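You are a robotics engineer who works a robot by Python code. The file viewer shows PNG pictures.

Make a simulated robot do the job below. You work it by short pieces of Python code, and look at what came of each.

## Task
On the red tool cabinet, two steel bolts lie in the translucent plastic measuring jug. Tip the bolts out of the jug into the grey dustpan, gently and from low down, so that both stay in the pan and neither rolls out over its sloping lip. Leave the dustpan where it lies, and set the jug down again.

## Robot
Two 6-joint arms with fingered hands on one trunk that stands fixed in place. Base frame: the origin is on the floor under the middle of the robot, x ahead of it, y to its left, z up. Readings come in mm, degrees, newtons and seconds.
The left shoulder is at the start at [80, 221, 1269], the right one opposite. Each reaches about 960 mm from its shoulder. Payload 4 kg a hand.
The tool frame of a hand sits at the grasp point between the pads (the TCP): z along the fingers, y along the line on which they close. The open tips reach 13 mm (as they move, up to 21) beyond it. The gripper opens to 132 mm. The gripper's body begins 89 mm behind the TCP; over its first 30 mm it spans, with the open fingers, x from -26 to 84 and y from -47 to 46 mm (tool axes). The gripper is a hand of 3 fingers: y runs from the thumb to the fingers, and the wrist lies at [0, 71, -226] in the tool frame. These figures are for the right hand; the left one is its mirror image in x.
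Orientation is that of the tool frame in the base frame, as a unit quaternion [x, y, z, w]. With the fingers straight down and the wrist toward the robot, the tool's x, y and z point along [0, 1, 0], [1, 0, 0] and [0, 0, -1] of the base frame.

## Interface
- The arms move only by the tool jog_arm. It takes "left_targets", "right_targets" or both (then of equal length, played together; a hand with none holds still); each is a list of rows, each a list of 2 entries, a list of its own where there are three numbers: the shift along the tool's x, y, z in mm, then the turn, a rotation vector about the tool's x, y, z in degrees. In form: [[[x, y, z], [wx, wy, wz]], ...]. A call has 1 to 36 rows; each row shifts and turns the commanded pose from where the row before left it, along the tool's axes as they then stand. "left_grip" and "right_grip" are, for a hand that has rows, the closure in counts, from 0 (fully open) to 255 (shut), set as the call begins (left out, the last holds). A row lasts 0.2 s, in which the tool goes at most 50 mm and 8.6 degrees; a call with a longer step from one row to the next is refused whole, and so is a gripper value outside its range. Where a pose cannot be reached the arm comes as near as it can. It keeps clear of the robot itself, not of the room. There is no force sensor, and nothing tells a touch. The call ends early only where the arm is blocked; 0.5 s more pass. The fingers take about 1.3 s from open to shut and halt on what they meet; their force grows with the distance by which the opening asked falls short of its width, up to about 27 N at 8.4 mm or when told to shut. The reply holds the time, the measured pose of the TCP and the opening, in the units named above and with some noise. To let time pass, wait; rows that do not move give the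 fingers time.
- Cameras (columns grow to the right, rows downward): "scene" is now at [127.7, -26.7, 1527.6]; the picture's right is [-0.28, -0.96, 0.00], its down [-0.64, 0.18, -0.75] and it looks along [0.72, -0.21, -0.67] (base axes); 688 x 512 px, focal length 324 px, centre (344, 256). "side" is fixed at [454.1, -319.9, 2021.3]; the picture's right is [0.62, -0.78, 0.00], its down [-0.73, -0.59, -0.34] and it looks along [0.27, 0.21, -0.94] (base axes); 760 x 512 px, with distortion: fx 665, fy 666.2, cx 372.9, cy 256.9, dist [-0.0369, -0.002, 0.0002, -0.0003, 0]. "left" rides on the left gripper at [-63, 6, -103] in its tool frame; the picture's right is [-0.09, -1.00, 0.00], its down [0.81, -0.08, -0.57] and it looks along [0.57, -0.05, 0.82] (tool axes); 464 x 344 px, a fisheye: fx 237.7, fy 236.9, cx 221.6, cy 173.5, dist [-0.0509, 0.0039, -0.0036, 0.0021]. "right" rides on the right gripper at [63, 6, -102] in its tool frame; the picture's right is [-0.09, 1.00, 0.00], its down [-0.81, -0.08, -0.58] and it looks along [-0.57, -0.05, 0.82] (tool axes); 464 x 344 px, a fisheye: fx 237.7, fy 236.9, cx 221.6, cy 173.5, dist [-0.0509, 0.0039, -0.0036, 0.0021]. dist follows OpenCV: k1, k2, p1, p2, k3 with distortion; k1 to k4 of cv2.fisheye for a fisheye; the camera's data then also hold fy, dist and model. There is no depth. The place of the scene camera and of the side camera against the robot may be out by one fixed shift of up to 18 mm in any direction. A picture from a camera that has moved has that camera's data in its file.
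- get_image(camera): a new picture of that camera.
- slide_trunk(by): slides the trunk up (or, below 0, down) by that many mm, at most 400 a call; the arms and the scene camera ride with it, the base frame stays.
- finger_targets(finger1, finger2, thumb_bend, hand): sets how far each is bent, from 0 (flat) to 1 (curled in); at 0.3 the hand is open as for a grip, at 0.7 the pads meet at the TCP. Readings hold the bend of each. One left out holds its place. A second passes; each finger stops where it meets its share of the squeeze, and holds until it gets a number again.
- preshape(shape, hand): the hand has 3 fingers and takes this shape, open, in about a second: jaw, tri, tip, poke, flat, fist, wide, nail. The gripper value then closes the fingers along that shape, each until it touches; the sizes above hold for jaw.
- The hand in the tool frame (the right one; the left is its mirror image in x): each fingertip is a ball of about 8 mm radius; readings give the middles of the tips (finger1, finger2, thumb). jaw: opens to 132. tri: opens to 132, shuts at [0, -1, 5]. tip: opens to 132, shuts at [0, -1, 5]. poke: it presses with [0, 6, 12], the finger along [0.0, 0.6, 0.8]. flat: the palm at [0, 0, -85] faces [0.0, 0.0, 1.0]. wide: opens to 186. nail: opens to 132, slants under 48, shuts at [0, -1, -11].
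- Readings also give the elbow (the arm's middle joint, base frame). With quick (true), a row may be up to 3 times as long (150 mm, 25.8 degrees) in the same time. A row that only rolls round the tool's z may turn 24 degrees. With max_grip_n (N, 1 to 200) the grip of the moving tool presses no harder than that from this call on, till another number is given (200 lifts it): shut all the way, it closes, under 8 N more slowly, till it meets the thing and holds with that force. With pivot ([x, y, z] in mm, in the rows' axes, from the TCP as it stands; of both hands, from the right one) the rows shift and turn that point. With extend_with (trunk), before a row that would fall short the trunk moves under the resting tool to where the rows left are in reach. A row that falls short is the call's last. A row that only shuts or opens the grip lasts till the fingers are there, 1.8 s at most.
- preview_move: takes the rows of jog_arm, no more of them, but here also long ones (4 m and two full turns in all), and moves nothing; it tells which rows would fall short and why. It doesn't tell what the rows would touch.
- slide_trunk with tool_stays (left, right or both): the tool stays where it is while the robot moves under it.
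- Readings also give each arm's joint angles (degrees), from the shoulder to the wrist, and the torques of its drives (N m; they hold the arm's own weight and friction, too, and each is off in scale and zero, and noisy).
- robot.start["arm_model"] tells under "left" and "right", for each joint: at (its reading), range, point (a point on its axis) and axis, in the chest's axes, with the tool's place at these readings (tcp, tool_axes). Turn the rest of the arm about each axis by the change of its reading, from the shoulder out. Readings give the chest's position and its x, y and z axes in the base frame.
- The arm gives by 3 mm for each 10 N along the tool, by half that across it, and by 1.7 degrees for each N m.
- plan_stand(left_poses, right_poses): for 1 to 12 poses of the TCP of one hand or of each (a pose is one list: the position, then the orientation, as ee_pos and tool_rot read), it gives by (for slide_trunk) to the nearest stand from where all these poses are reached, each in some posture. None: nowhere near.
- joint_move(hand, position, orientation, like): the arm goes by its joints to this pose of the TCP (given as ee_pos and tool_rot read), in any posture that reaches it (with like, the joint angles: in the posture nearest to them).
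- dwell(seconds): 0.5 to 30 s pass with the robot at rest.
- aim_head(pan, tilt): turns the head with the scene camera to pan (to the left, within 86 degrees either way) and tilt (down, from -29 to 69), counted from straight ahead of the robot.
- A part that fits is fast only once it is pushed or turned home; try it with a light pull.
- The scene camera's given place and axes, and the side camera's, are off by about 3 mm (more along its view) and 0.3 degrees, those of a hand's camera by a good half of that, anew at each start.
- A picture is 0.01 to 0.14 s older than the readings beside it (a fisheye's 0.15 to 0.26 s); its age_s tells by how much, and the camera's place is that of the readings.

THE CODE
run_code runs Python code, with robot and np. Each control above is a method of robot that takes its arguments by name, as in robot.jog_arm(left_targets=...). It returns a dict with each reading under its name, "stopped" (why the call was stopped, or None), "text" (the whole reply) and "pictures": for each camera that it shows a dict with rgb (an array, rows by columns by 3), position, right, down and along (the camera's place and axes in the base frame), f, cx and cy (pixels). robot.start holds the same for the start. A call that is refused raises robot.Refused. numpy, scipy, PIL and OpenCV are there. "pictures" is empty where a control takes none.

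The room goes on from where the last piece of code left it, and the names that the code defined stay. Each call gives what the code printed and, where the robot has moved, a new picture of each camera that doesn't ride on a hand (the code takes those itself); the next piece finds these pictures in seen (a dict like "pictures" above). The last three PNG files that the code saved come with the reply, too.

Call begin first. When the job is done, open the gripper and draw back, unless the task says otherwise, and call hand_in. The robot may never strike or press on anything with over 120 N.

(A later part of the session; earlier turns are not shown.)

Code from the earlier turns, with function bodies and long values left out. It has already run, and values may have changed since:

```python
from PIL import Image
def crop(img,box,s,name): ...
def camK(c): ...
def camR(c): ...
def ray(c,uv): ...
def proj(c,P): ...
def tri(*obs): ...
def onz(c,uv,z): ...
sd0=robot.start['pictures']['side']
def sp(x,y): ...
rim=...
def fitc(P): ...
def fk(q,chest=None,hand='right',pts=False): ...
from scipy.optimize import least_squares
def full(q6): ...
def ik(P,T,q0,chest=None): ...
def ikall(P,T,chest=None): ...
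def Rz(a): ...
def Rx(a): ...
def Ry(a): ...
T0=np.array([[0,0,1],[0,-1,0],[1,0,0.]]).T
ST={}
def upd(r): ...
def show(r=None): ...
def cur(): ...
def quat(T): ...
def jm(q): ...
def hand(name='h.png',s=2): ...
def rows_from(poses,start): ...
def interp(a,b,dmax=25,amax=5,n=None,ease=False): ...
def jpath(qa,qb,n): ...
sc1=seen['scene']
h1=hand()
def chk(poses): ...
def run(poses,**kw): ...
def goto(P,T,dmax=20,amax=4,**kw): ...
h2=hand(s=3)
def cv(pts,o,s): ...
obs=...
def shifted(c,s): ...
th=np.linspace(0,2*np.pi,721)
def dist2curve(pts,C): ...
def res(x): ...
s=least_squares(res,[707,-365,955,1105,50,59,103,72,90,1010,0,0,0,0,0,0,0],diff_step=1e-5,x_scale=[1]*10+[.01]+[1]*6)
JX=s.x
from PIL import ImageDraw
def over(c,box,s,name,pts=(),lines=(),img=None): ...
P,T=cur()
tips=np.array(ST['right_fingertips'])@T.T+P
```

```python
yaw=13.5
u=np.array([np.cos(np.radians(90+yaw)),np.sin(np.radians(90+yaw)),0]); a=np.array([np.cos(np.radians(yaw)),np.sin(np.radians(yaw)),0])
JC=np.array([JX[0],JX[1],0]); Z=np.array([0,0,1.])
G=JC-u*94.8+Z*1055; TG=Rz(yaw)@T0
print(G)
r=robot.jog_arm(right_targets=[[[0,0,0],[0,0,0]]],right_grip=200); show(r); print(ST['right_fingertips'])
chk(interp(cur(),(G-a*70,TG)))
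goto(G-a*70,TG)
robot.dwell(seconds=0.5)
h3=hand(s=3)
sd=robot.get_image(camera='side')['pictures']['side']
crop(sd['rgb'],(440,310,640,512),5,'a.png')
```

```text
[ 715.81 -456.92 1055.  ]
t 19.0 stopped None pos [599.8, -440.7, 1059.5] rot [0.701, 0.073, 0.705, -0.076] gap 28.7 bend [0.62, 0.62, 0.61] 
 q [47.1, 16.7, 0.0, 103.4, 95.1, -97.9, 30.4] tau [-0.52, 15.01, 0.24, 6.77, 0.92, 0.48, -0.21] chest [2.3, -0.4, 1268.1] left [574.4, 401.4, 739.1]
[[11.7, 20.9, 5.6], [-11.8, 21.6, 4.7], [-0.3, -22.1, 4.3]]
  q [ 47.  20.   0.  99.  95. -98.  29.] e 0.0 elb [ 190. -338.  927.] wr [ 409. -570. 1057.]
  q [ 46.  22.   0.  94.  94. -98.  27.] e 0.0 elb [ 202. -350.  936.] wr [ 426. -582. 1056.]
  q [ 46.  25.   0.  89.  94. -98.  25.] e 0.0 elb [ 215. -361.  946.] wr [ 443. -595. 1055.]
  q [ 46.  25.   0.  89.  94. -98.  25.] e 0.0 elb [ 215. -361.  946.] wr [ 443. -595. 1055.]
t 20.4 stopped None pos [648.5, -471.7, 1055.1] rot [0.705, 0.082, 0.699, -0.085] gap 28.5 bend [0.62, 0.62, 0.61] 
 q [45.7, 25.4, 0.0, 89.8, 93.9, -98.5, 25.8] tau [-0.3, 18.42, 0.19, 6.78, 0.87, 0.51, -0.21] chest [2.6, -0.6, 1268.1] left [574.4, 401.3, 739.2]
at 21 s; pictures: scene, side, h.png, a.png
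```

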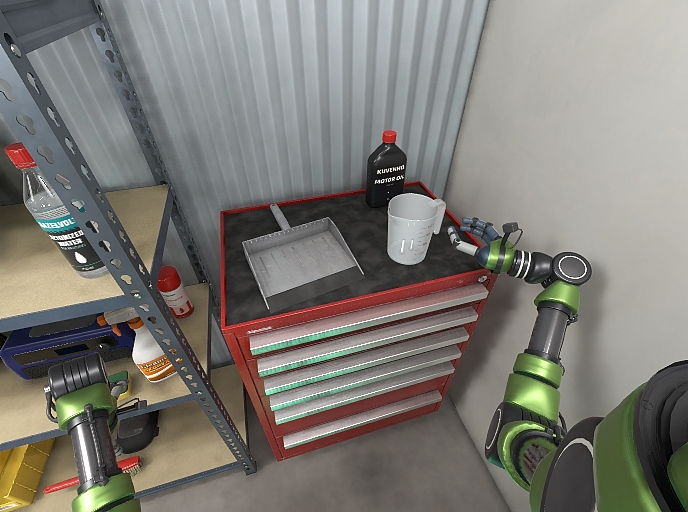

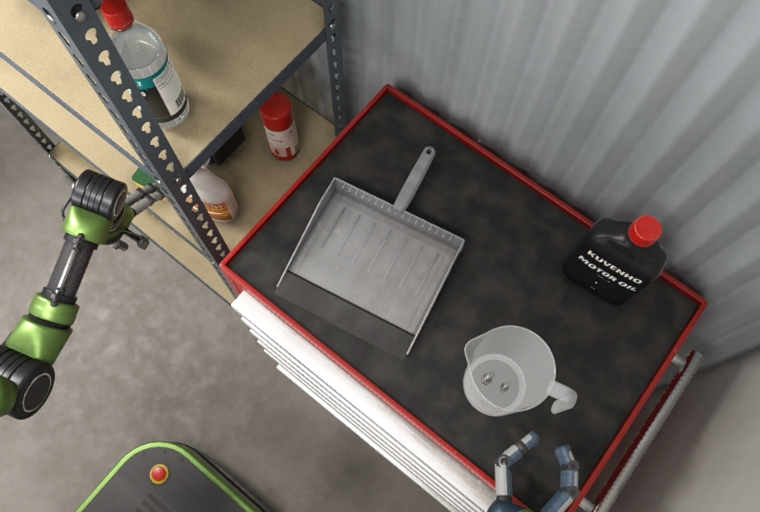

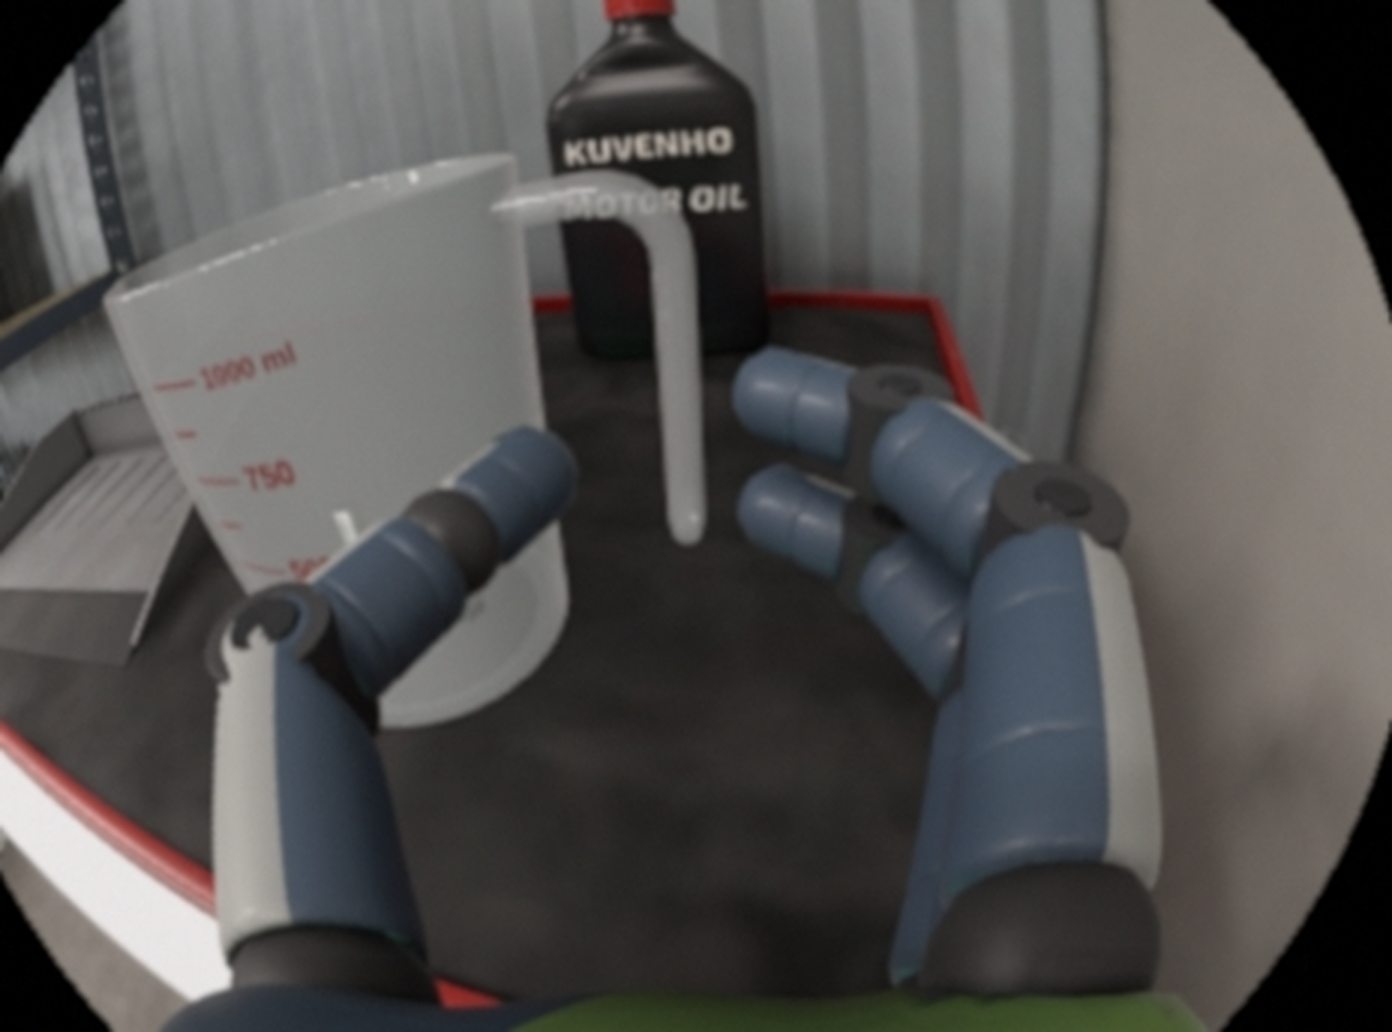

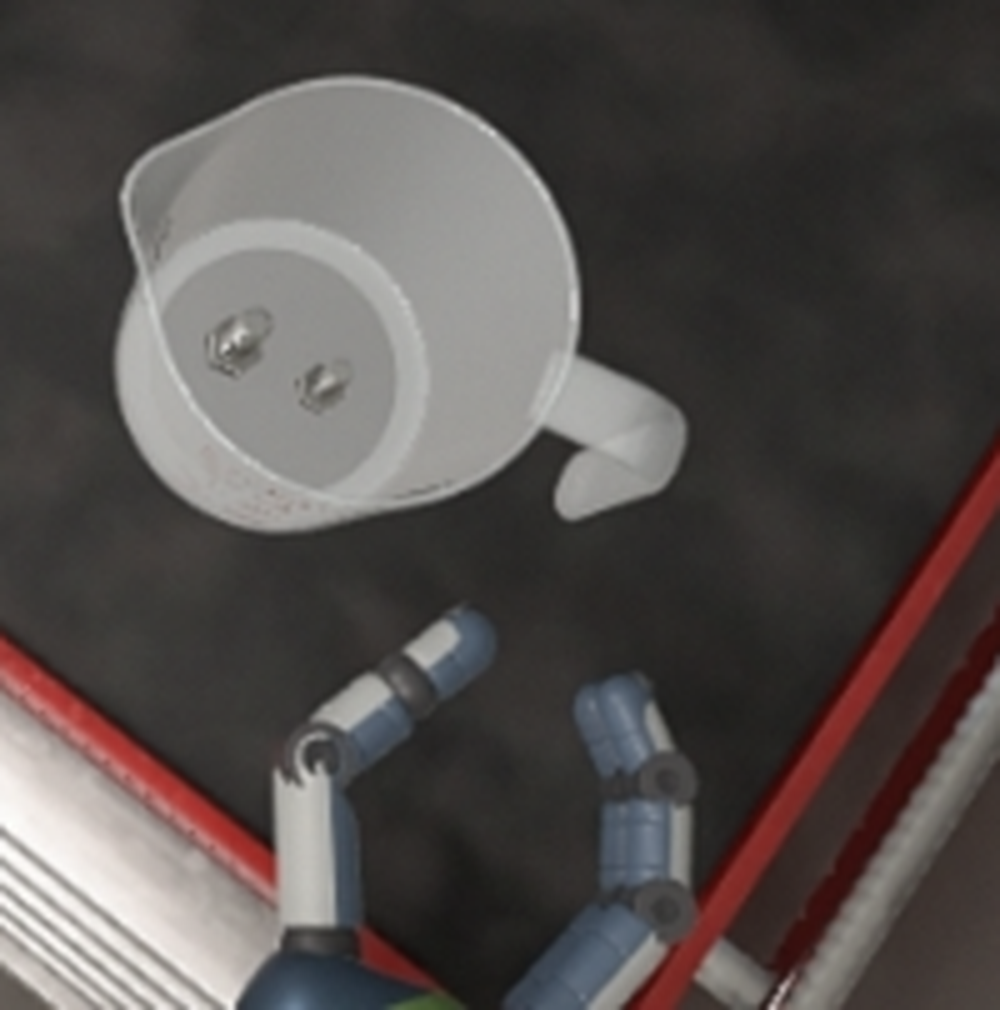

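```python
obs.append(dict(c=h3,fix=0,rim=cv([(210,265),(255,245)],(0,0),3),base=cv([(400,727),(460,716),(530,675),(560,632)],(0,0),3),spout=cv((107,297),(0,0),3),hb=cv((688,528),(0,0),3),hl=cv([(681,420),(673,270)],(0,0),3)))
s=least_squares(res,JX,diff_step=1e-5,x_scale=[1]*10+[.01]+[1]*6)
JX=s.x;print(s.x,np.std(s.fun));print(s.fun.round(1))
yaw=JX[6]-90
u=np.array([np.cos(np.radians(90+yaw)),np.sin(np.radians(90+yaw)),0]); a=np.array([np.cos(np.radians(yaw)),np.sin(np.radians(yaw)),0])
JC=np.array([JX[0],JX[1],0]); rh=JX[8]+JX[10]*(1055-JX[9])
HC=JC-u*rh+Z*1055; TG=Rz(yaw)@T0; print(HC,rh,yaw)
goto(HC-a*30-u*3,TG,dmax=10)
robot.dwell(seconds=0.5)
h4=hand(s=3)
over(h4,(0,0,464,344),3,'h.png',[HC,HC+Z*12,HC-Z*12])
sd=robot.get_image(camera='side')['pictures']['side']
crop(sd['rgb'],(440,310,640,512),5,'a.png')
```

```text
[ 694.89 -365.35  966.11 1107.42   50.59   57.81  105.27   72.43   93.63  993.04    0.04   -8.14   -1.09   -6.62   -0.68    0.77   -5.42] 0.94459208261085
[ 0.9 -0.6 -0.8  0.1 -0.9 -0.5  0.4  0.2  0.4 -0.3 -0.2  0.1 -0.2 -0.4 -0.8  1.4 -0.6 -0.6  0.3  0.4 -1.5 -2.7 -0.2 -0.4 -0.  -0.8 -1.  -1.9 -0.3  0.3  0.5
 -0.8 -0.7  0.9  0.4  0.4  0.1  0.2  0.  -0.4 -0.5  0.2  0.3  0.7  0.1 -0.2  0.1  0.6 -0.3 -1.1  0.   0.7 -1.4 -0.  -0.6 -0.4 -0.4  0.2  0.1  0.4 -0.5 -0.5
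 -0.3  0.5  0.4 -0.2 -0.3  0.3  1.9 -1.1  0.6  1.1  0.2 -0.5  0.4  1.5  1.3  2.5 -5.4 -0.2 -0.2  0.   0.4 -0.4 -0.1 -0.3 -0.1  0.1 -0.9]
[ 720.14 -457.83 1055.  ] 95.86688840247204 15.268465925270945
t 22.9 stopped None pos [691.9, -468.8, 1054.1] rot [0.7, 0.095, 0.702, -0.09] gap 28.5 bend [0.62, 0.62, 0.61] 
 q [42.4, 30.6, 0.0, 81.1, 92.6, -97.0, 21.3] tau [-0.65, 20.3, 0.21, 6.93, 0.93, 0.38, -0.24] chest [2.7, -0.6, 1268.1] left [574.4, 401.3, 739.2]
at 23 s; pictures: scene, side, h.png, a.png
```

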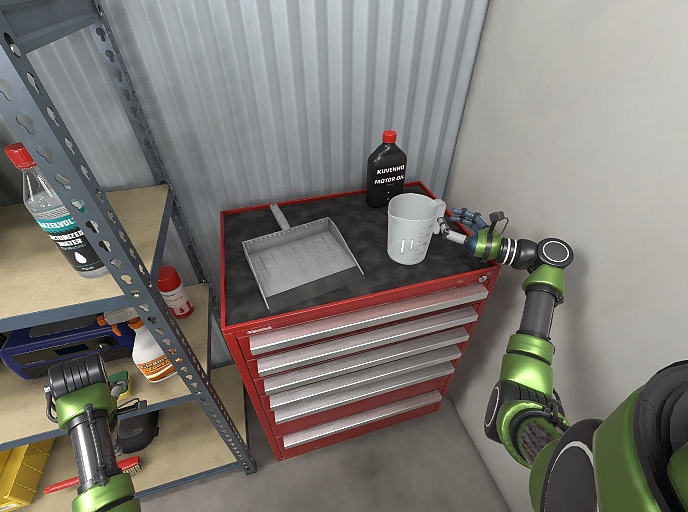

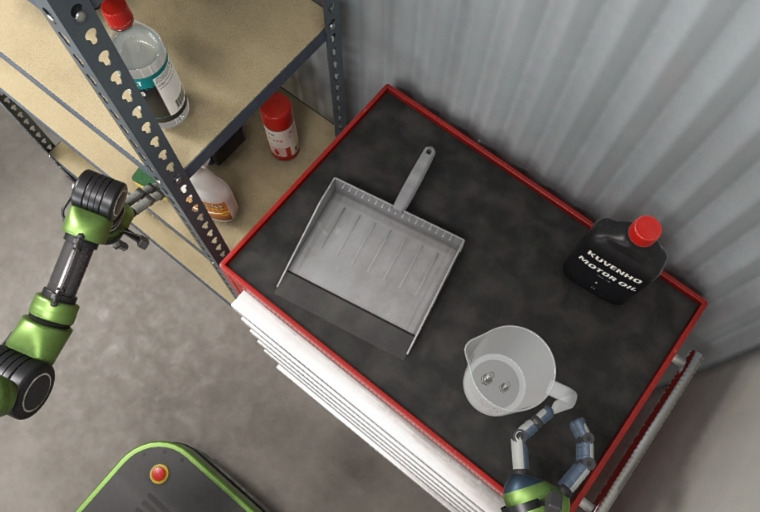

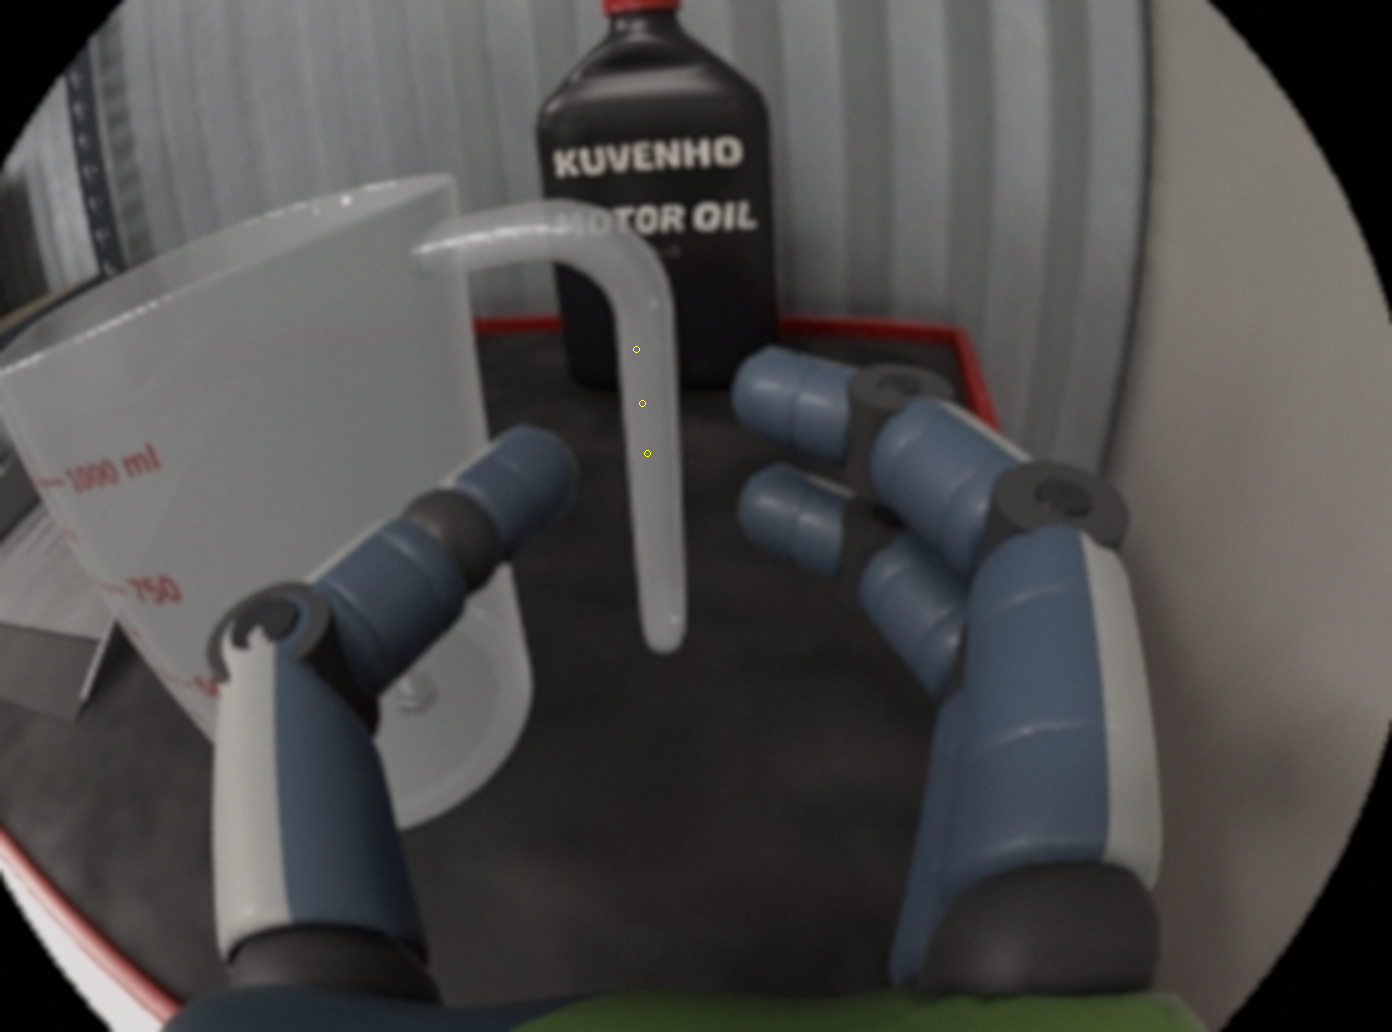

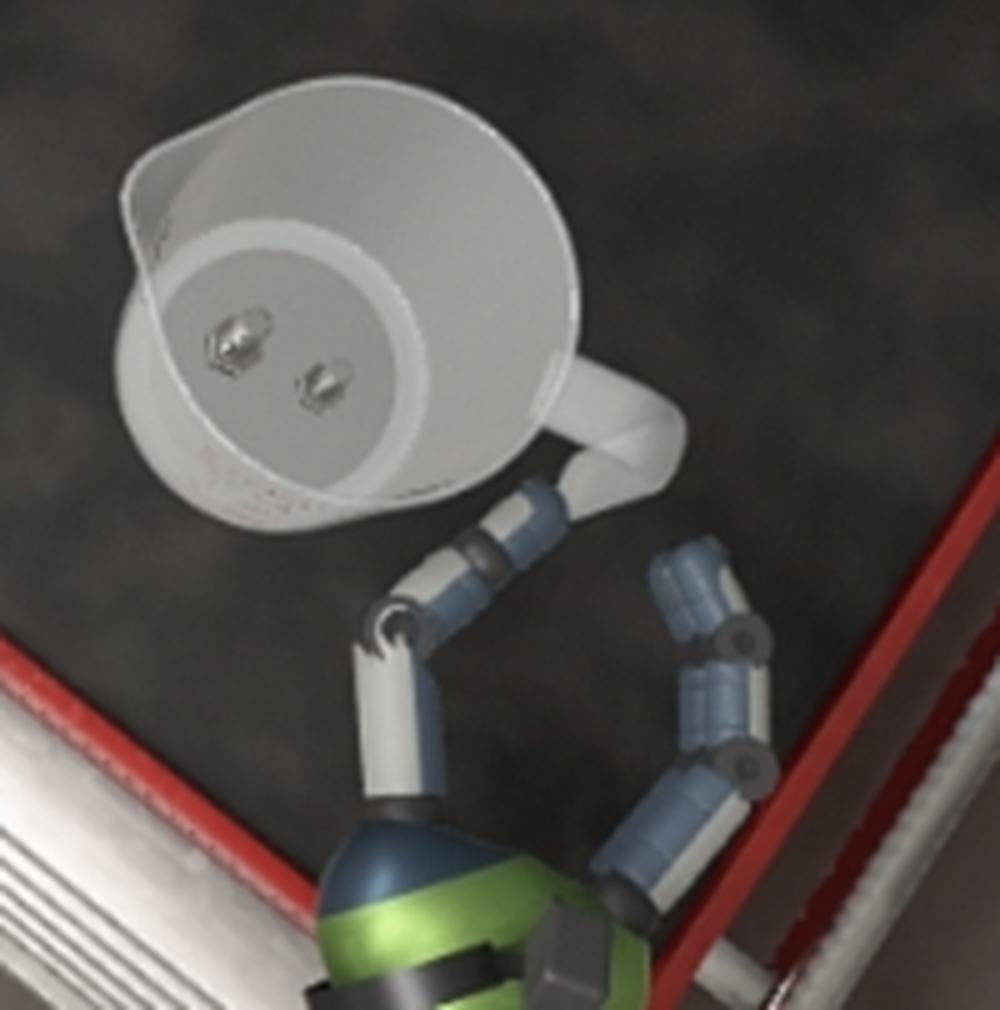

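```python
obs[4]['spout']=None
obs.append(dict(c=h4,fix=0,rim=cv([(100,328),(160,300)],(0,0),3),base=cv([(410,828),(470,800),(515,745)],(0,0),3),spout=None,hb=cv((663,632),(0,0),3),hl=cv([(657,500),(650,380)],(0,0),3)))
def res(x):
    cx,cy,z0,z1,r0,r1,yaw,rs,rh,zh,sl=x[:11]; out=[]
    u=np.array([np.cos(np.radians(yaw)),np.sin(np.radians(yaw)),0]);C=np.array([cx,cy,0]);Z=np.array([0,0,1.])
    for i,o in enumerate(obs):
        c=shifted(o['c'],x[11:14]+(x[14:17] if i==2 else -x[14:17])) if o['fix'] else o['c']
        for key,r_,z in (('rim',r1,z1),('base',r0,z0)):
            out+=dist2curve(o[key],proj(c,np.c_[cx+r_*np.cos(th),cy+r_*np.sin(th),z+0*th]))
        if o['spout'] is not None: out+=list(proj(c,C+u*rs+Z*z1)[0]-o['spout'])
        out+=list((proj(c,C-u*rh+Z*zh)[0]-o['hb'])*.7)
        s=np.linspace(-10,120,131)[:,None]
        out+=dist2curve(o['hl'],proj(c,C-u*(rh+sl*s)+Z*(zh+s)))
    out+=list(x[11:14]/20)+list(x[14:17]/6)
    return np.array(out)
s=least_squares(res,JX,diff_step=1e-5,x_scale=[1]*10+[.01]+[1]*6)
JX=s.x;print(s.x,np.std(s.fun));print(s.fun.round(1))
yaw=JX[6]-90
u=np.array([np.cos(np.radians(90+yaw)),np.sin(np.radians(90+yaw)),0]); a=np.array([np.cos(np.radians(yaw)),np.sin(np.radians(yaw)),0])
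JC=np.array([JX[0],JX[1],0]); rh=JX[8]+JX[10]*(1055-JX[9])
HC=JC-u*rh+Z*1055; TG=Rz(yaw)@T0; print(HC,rh,yaw,JX[10])
P,T=cur(); print('handle in tool',T.T@(HC-P))
over(h4,(0,0,464,344),3,'h.png',[HC,HC+Z*12,HC-Z*12]+list(np.array(ST['right_fingertips'])@T.T+P))
```

```text
[ 697.89 -365.33  964.01 1106.27   51.92   58.63  104.21   72.66   93.62  991.29    0.04  -10.5     1.31    0.9     1.32   -1.03   -2.23] 0.9710684317327983
[ 0.5 -1.1 -1.4  0.1 -0.7 -0.2  0.8  0.7  0.1 -0.3 -0.   0.3 -0.1 -0.6  0.   0.2 -0.6 -0.4  0.2  0.2 -2.7 -4.   0.2 -0.4 -0.4 -1.5 -2.3  0.6 -0.3  0.7  1.
 -1.3 -1.4  0.8  0.3  0.3 -0.   0.2 -0.  -0.4 -0.5  0.2  0.3  0.7  0.1 -0.5 -0.2  0.4 -0.6 -0.3 -0.7  0.  -1.   0.  -0.5 -0.3 -0.3  0.1  0.1  0.3 -0.6 -0.5
 -0.4  0.5  0.4 -0.2 -0.6  0.2  1.6 -1.   0.8 -0.4 -1.4 -0.7 -0.4 -0.1 -1.   0.4  0.3 -1.  -0.7  2.5  2.4  1.6  3.   1.7 -0.2 -1.2  1.2  1.6 -0.5  0.1  0.
  0.2 -0.2 -0.4]
[ 721.45 -458.38 1055.  ] 95.98691881856442 14.210271074327835 0.037088005854164593
handle in tool [ 0.86 -2.39 31.25]
at 23 s; pictures: h.png
```

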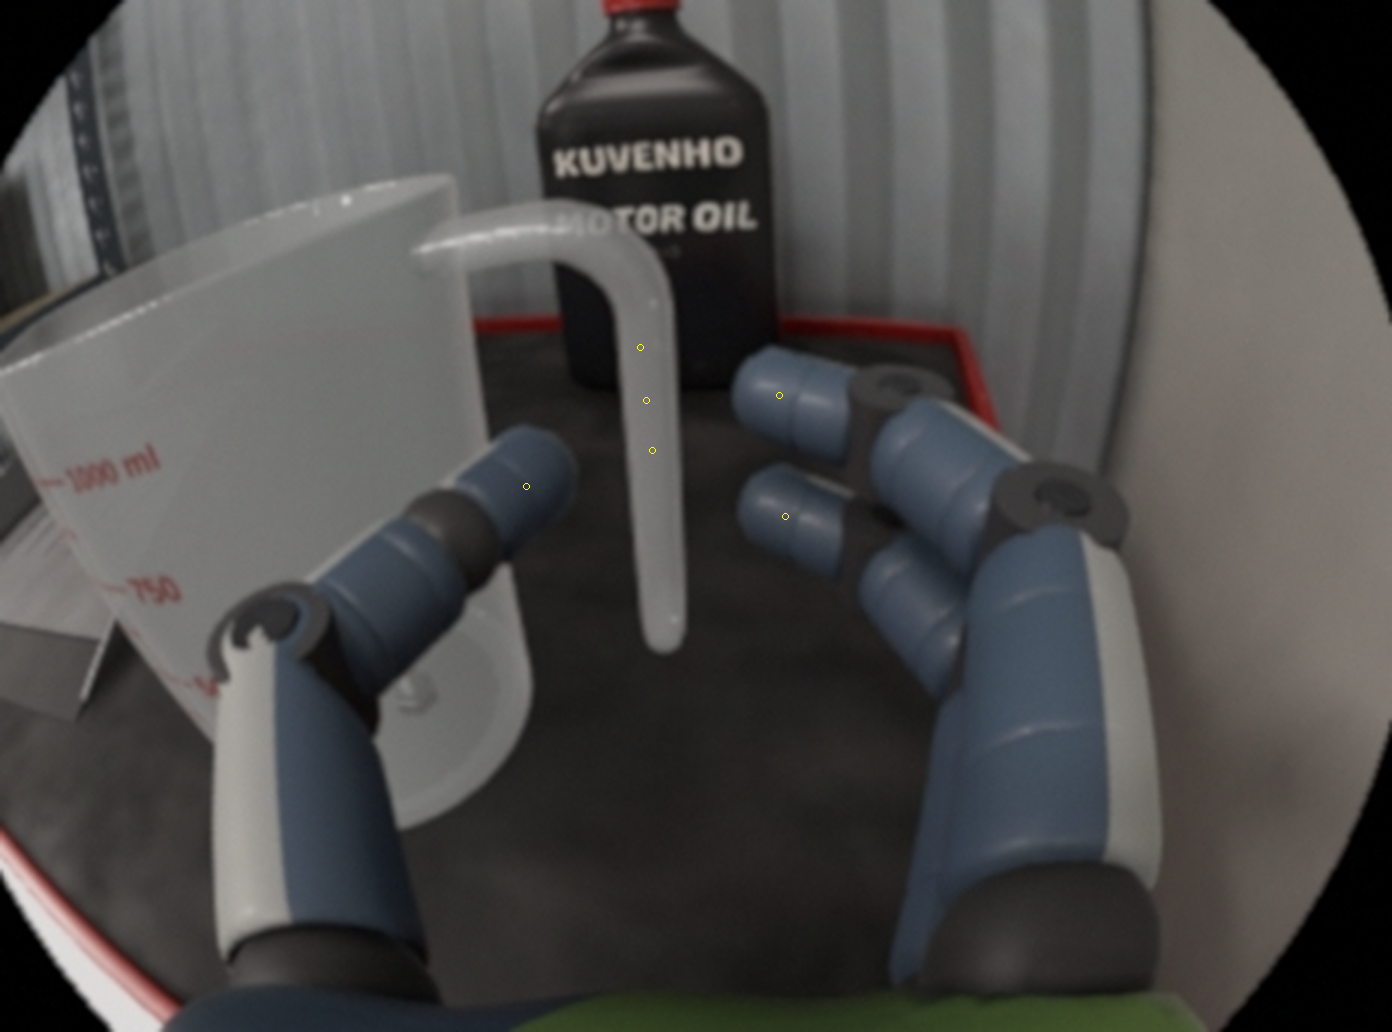

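```python
TG2=TG@Rz(2.0)
goto(HC-a*4.3-u*2.5,TG2,dmax=5)
robot.dwell(seconds=0.5)
h5=hand(s=3)
P,T=cur()
over(h5,(0,0,464,344),3,'h.png',[HC,HC+Z*12,HC-Z*12])
sd=robot.get_image(camera='side')['pictures']['side']
crop(sd['rgb'],(440,310,640,512),5,'a.png')
```

```text
t 26.1 stopped None pos [717.3, -462.8, 1056.8] rot [0.701, 0.078, 0.701, -0.104] gap 28.5 bend [0.62, 0.62, 0.61] 
 q [40.1, 32.7, 0.0, 77.1, 93.1, -94.1, 21.3] tau [-1.39, 20.31, 0.24, 6.88, 0.94, 0.31, -0.24] chest [3.3, -2.1, 1269.7] left [574.4, 401.3, 739.2]
at 27 s; pictures: scene, side, h.png, a.png
```

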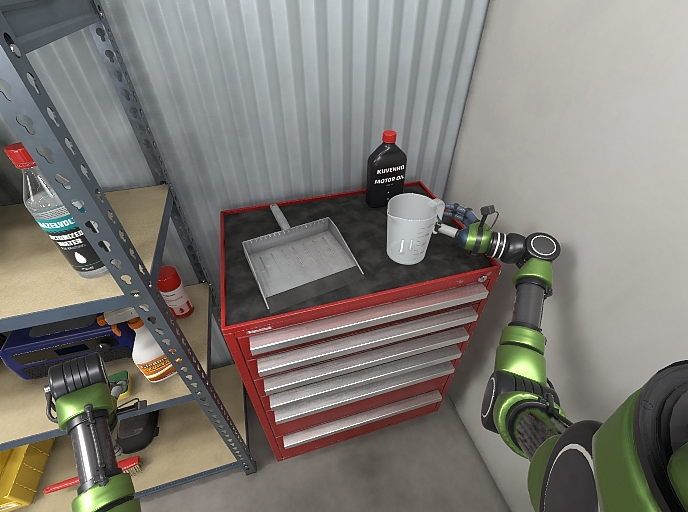

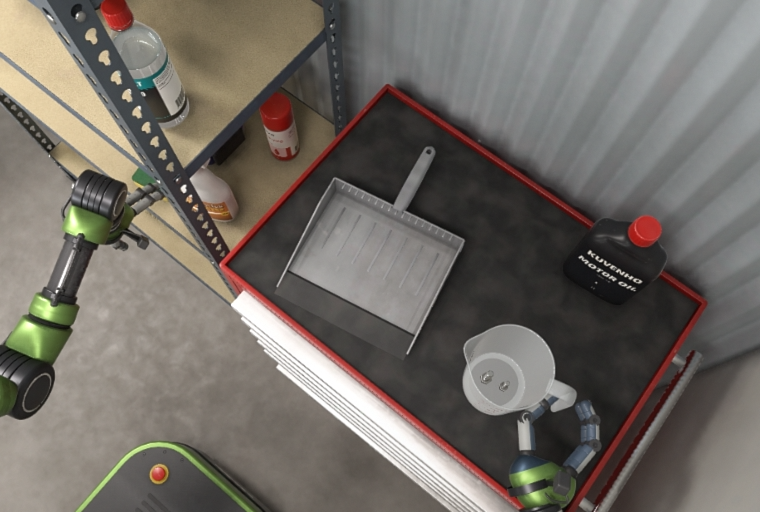

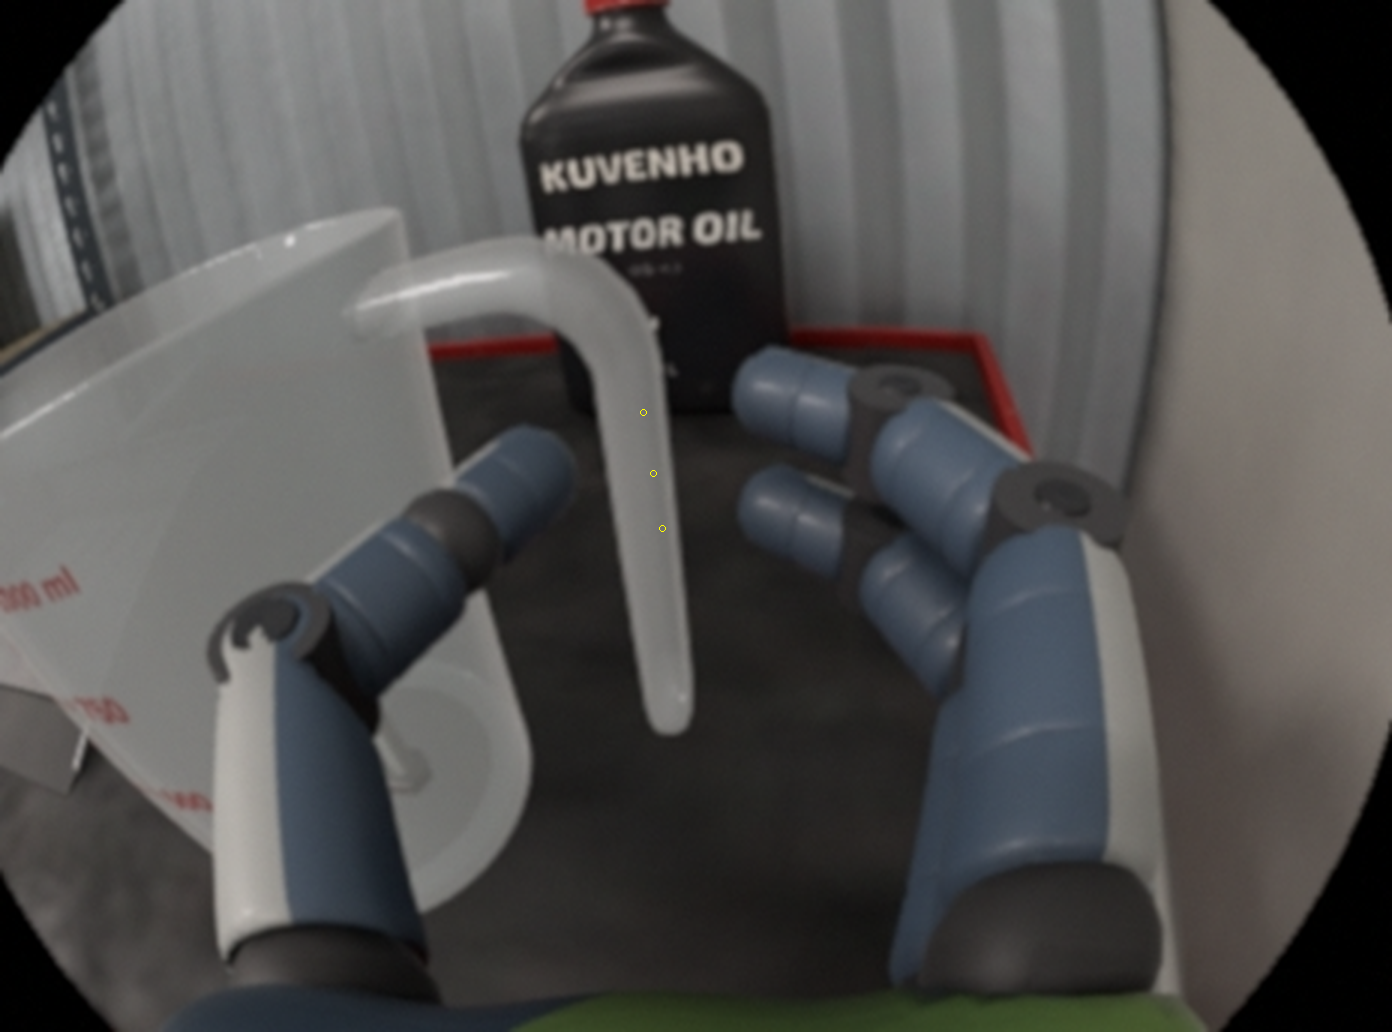

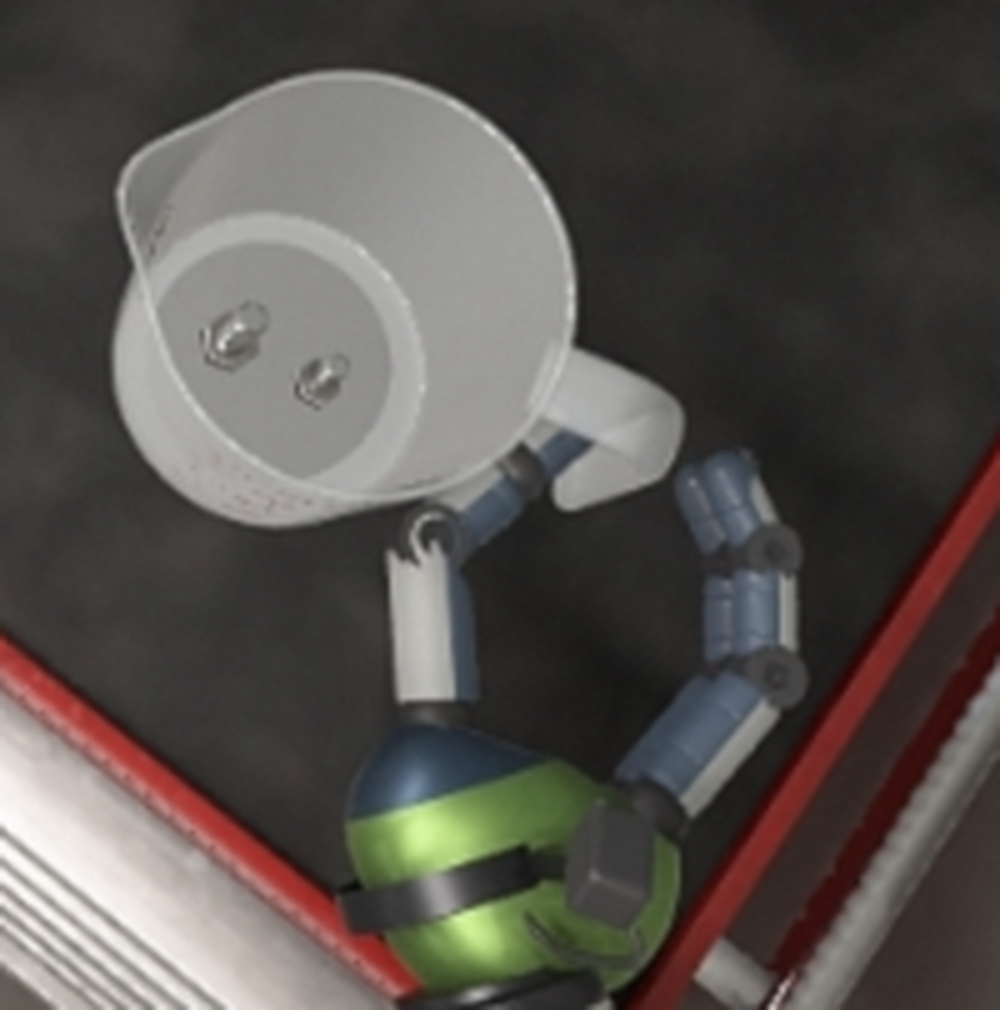

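```python
r=robot.jog_arm(right_targets=[[[0,0,0],[0,0,0]],[[0,0,0],[0,0,0]],[[0,-1,0.3],[0,0,0]],[[0,-1,0.3],[0,0,0]],[[0,-.7,0],[0,0,0]]],right_grip=217); show(r)
robot.dwell(seconds=0.5)
h6=hand('b.png',s=2)
r=robot.jog_arm(right_targets=[[[0,0,0],[0,0,0]]],right_grip=255); show(r); print(ST['right_fingertips'])
show(robot.dwell(seconds=0.7))
h7=hand(s=3)
sd=robot.get_image(camera='side')['pictures']['side']
crop(sd['rgb'],(440,310,640,512),5,'a.png')
```

```text
t 28.4 stopped None pos [720.0, -460.2, 1055.1] rot [0.701, 0.078, 0.701, -0.104] gap 20.7 bend [0.64, 0.64, 0.63] 
 q [39.8, 32.5, 0.0, 77.6, 93.0, -93.8, 21.5] tau [-1.1, 19.97, 0.22, 7.65, 1.01, 0.32, -0.17] chest [3.3, -2.1, 1269.7] left [574.4, 401.3, 739.2]
t 30.0 stopped None pos [720.4, -459.8, 1055.3] rot [0.701, 0.078, 0.701, -0.103] gap 4.4 bend [0.68, 0.68, 0.69] 
 q [39.8, 32.4, 0.0, 77.7, 93.0, -93.7, 21.5] tau [-0.5, 19.87, 0.27, 7.41, 0.95, 0.33, -0.16] chest [3.4, -1.8, 1269.7] left [574.5, 401.5, 739.1]
[[12.0, 11.2, 5.5], [-11.9, 11.0, 4.5], [0.2, -10.1, 3.7]]
t 30.7 stopped None pos [720.1, -459.8, 1055.3] rot [0.701, 0.078, 0.701, -0.103] gap 5.0 bend [0.68, 0.68, 0.69] 
 q [39.8, 32.4, 0.0, 77.7, 92.9, -93.7, 21.5] tau [-0.35, 20.15, 0.31, 7.33, 0.97, 0.29, -0.19] chest [3.4, -1.9, 1269.7] left [574.4, 401.4, 739.1]
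at 31 s; pictures: scene, side, b.png, h.png, a.png
```

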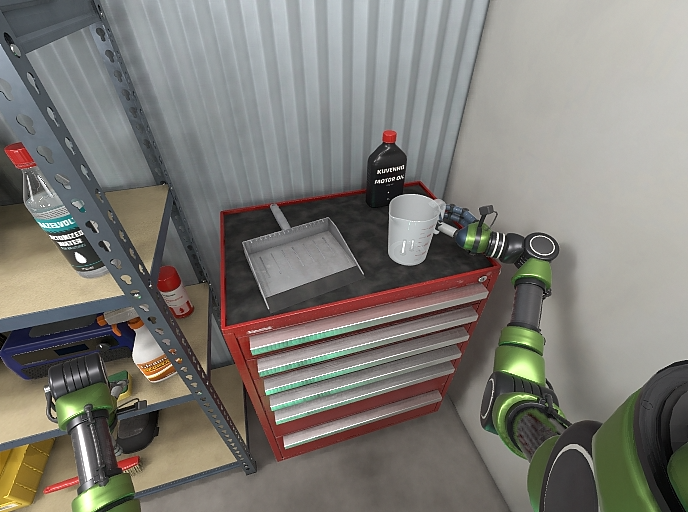

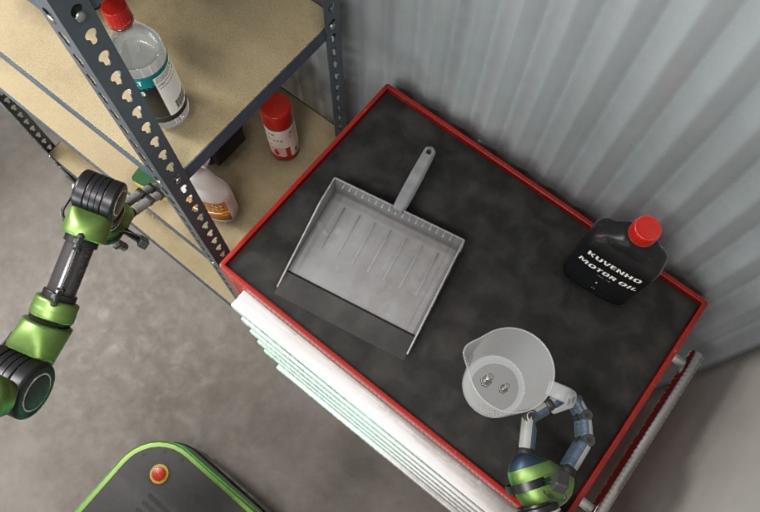

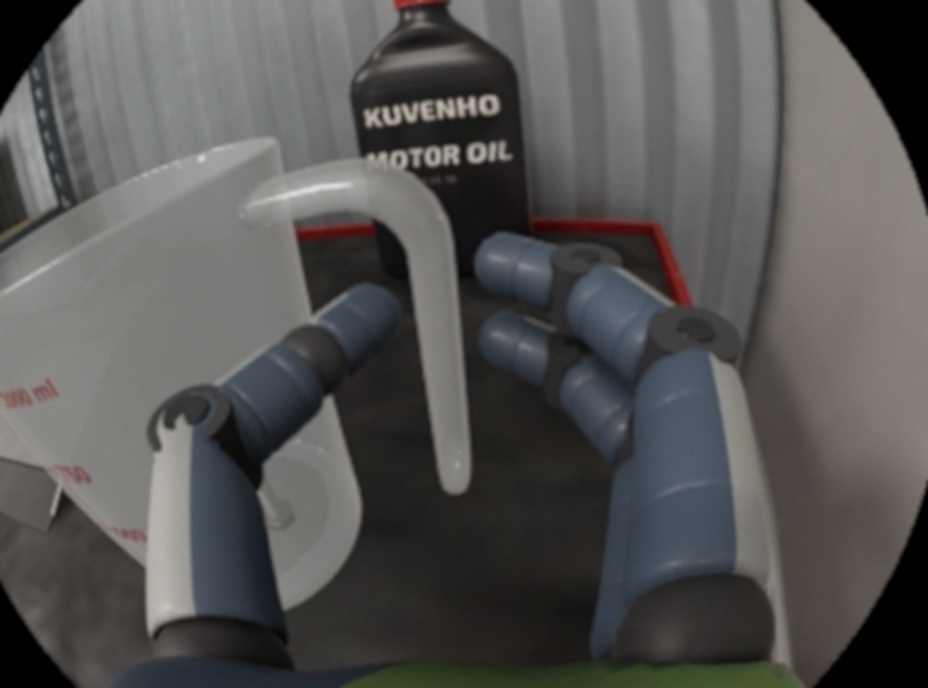

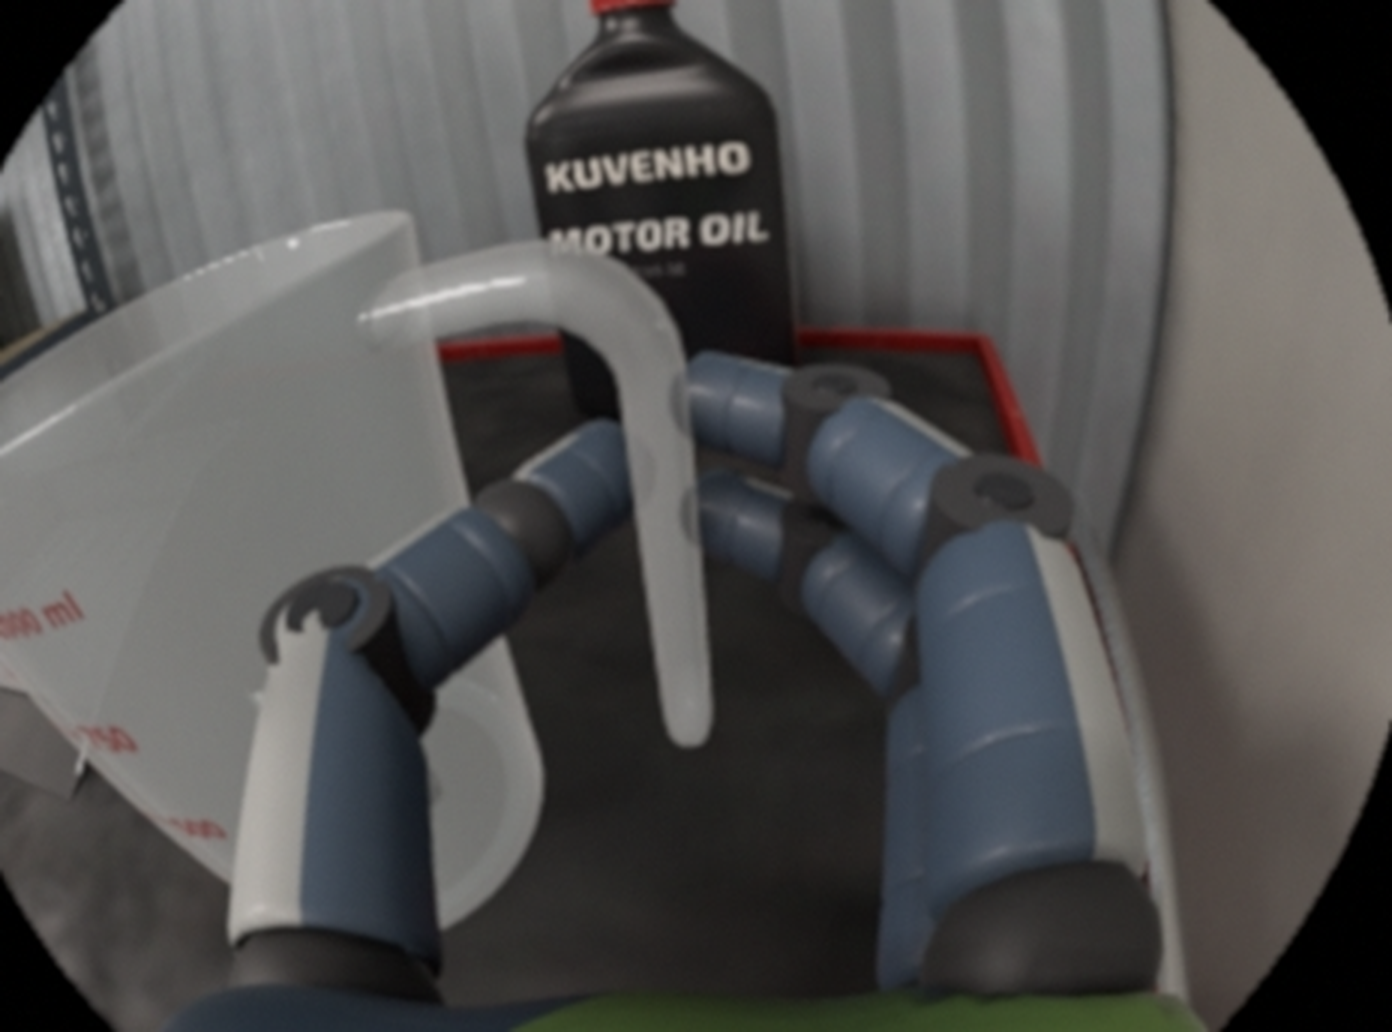

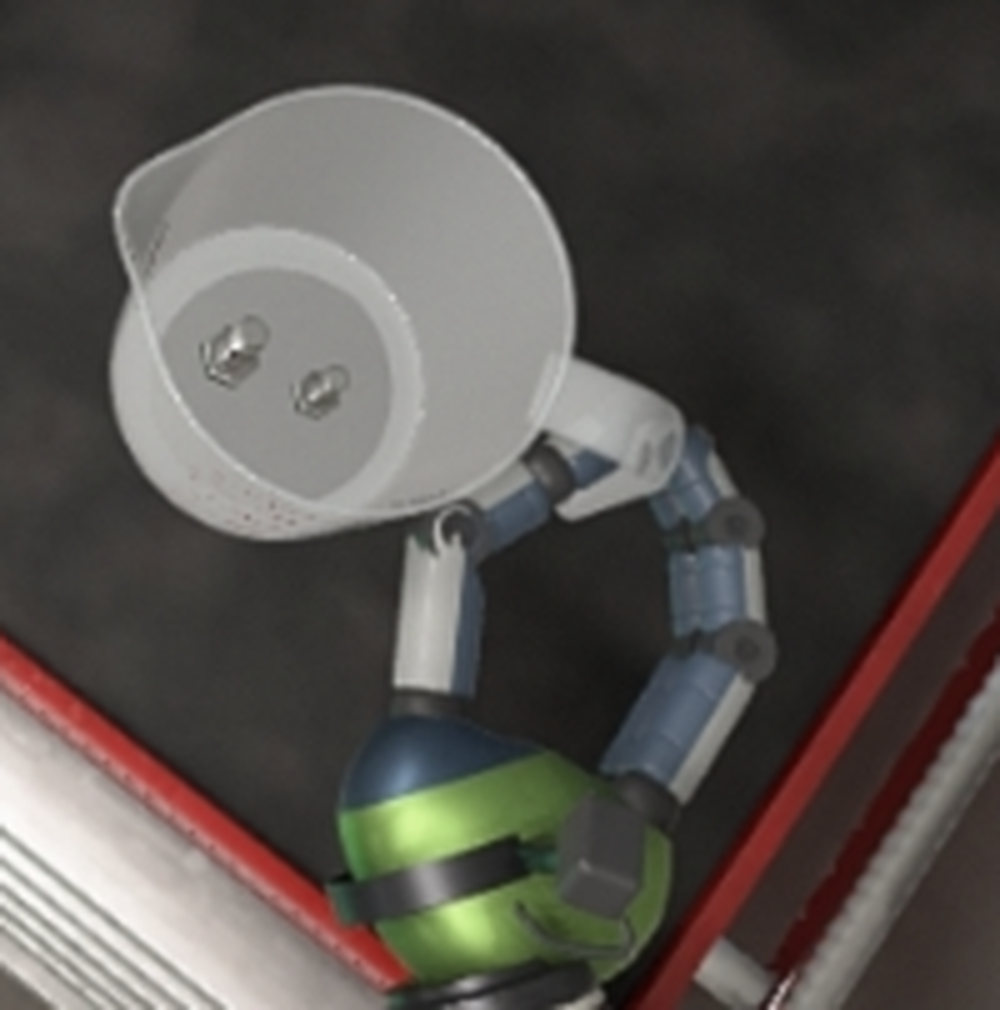

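```python
PG,TGm=cur(); sdG=sd; scG=robot.get_image(camera='scene')['pictures']['scene']
goto(PG+Z*20,TGm,dmax=4)
show(robot.dwell(seconds=1.0)); print(ST['right_fingertips'])
h8=hand(s=3)
sd=robot.get_image(camera='side')['pictures']['side']
crop(sd['rgb'],(440,310,640,512),5,'a.png')
```

```text
t 32.7 stopped None pos [718.5, -459.1, 1073.5] rot [0.704, 0.077, 0.699, -0.104] gap 4.4 bend [0.7, 0.68, 0.69] 
 q [39.8, 33.2, 0.0, 79.8, 93.1, -93.6, 24.8] tau [-0.48, 22.16, 0.33, 7.95, 1.5, 0.61, -0.19] chest [3.6, -2.1, 1269.7] left [574.5, 401.2, 739.1]
t 33.7 stopped None pos [718.4, -459.1, 1073.6] rot [0.704, 0.077, 0.699, -0.104] gap 4.6 bend [0.7, 0.68, 0.69] 
 q [39.8, 33.2, 0.0, 79.8, 93.1, -93.6, 24.8] tau [-0.51, 21.79, 0.22, 7.91, 1.45, 0.6, -0.24] chest [3.6, -2.1, 1269.7] left [574.5, 401.2, 739.2]
[[11.5, 9.7, 4.6], [-11.7, 11.0, 5.3], [0.4, -9.1, 2.4]]
at 34 s; pictures: scene, side, h.png, a.png
```

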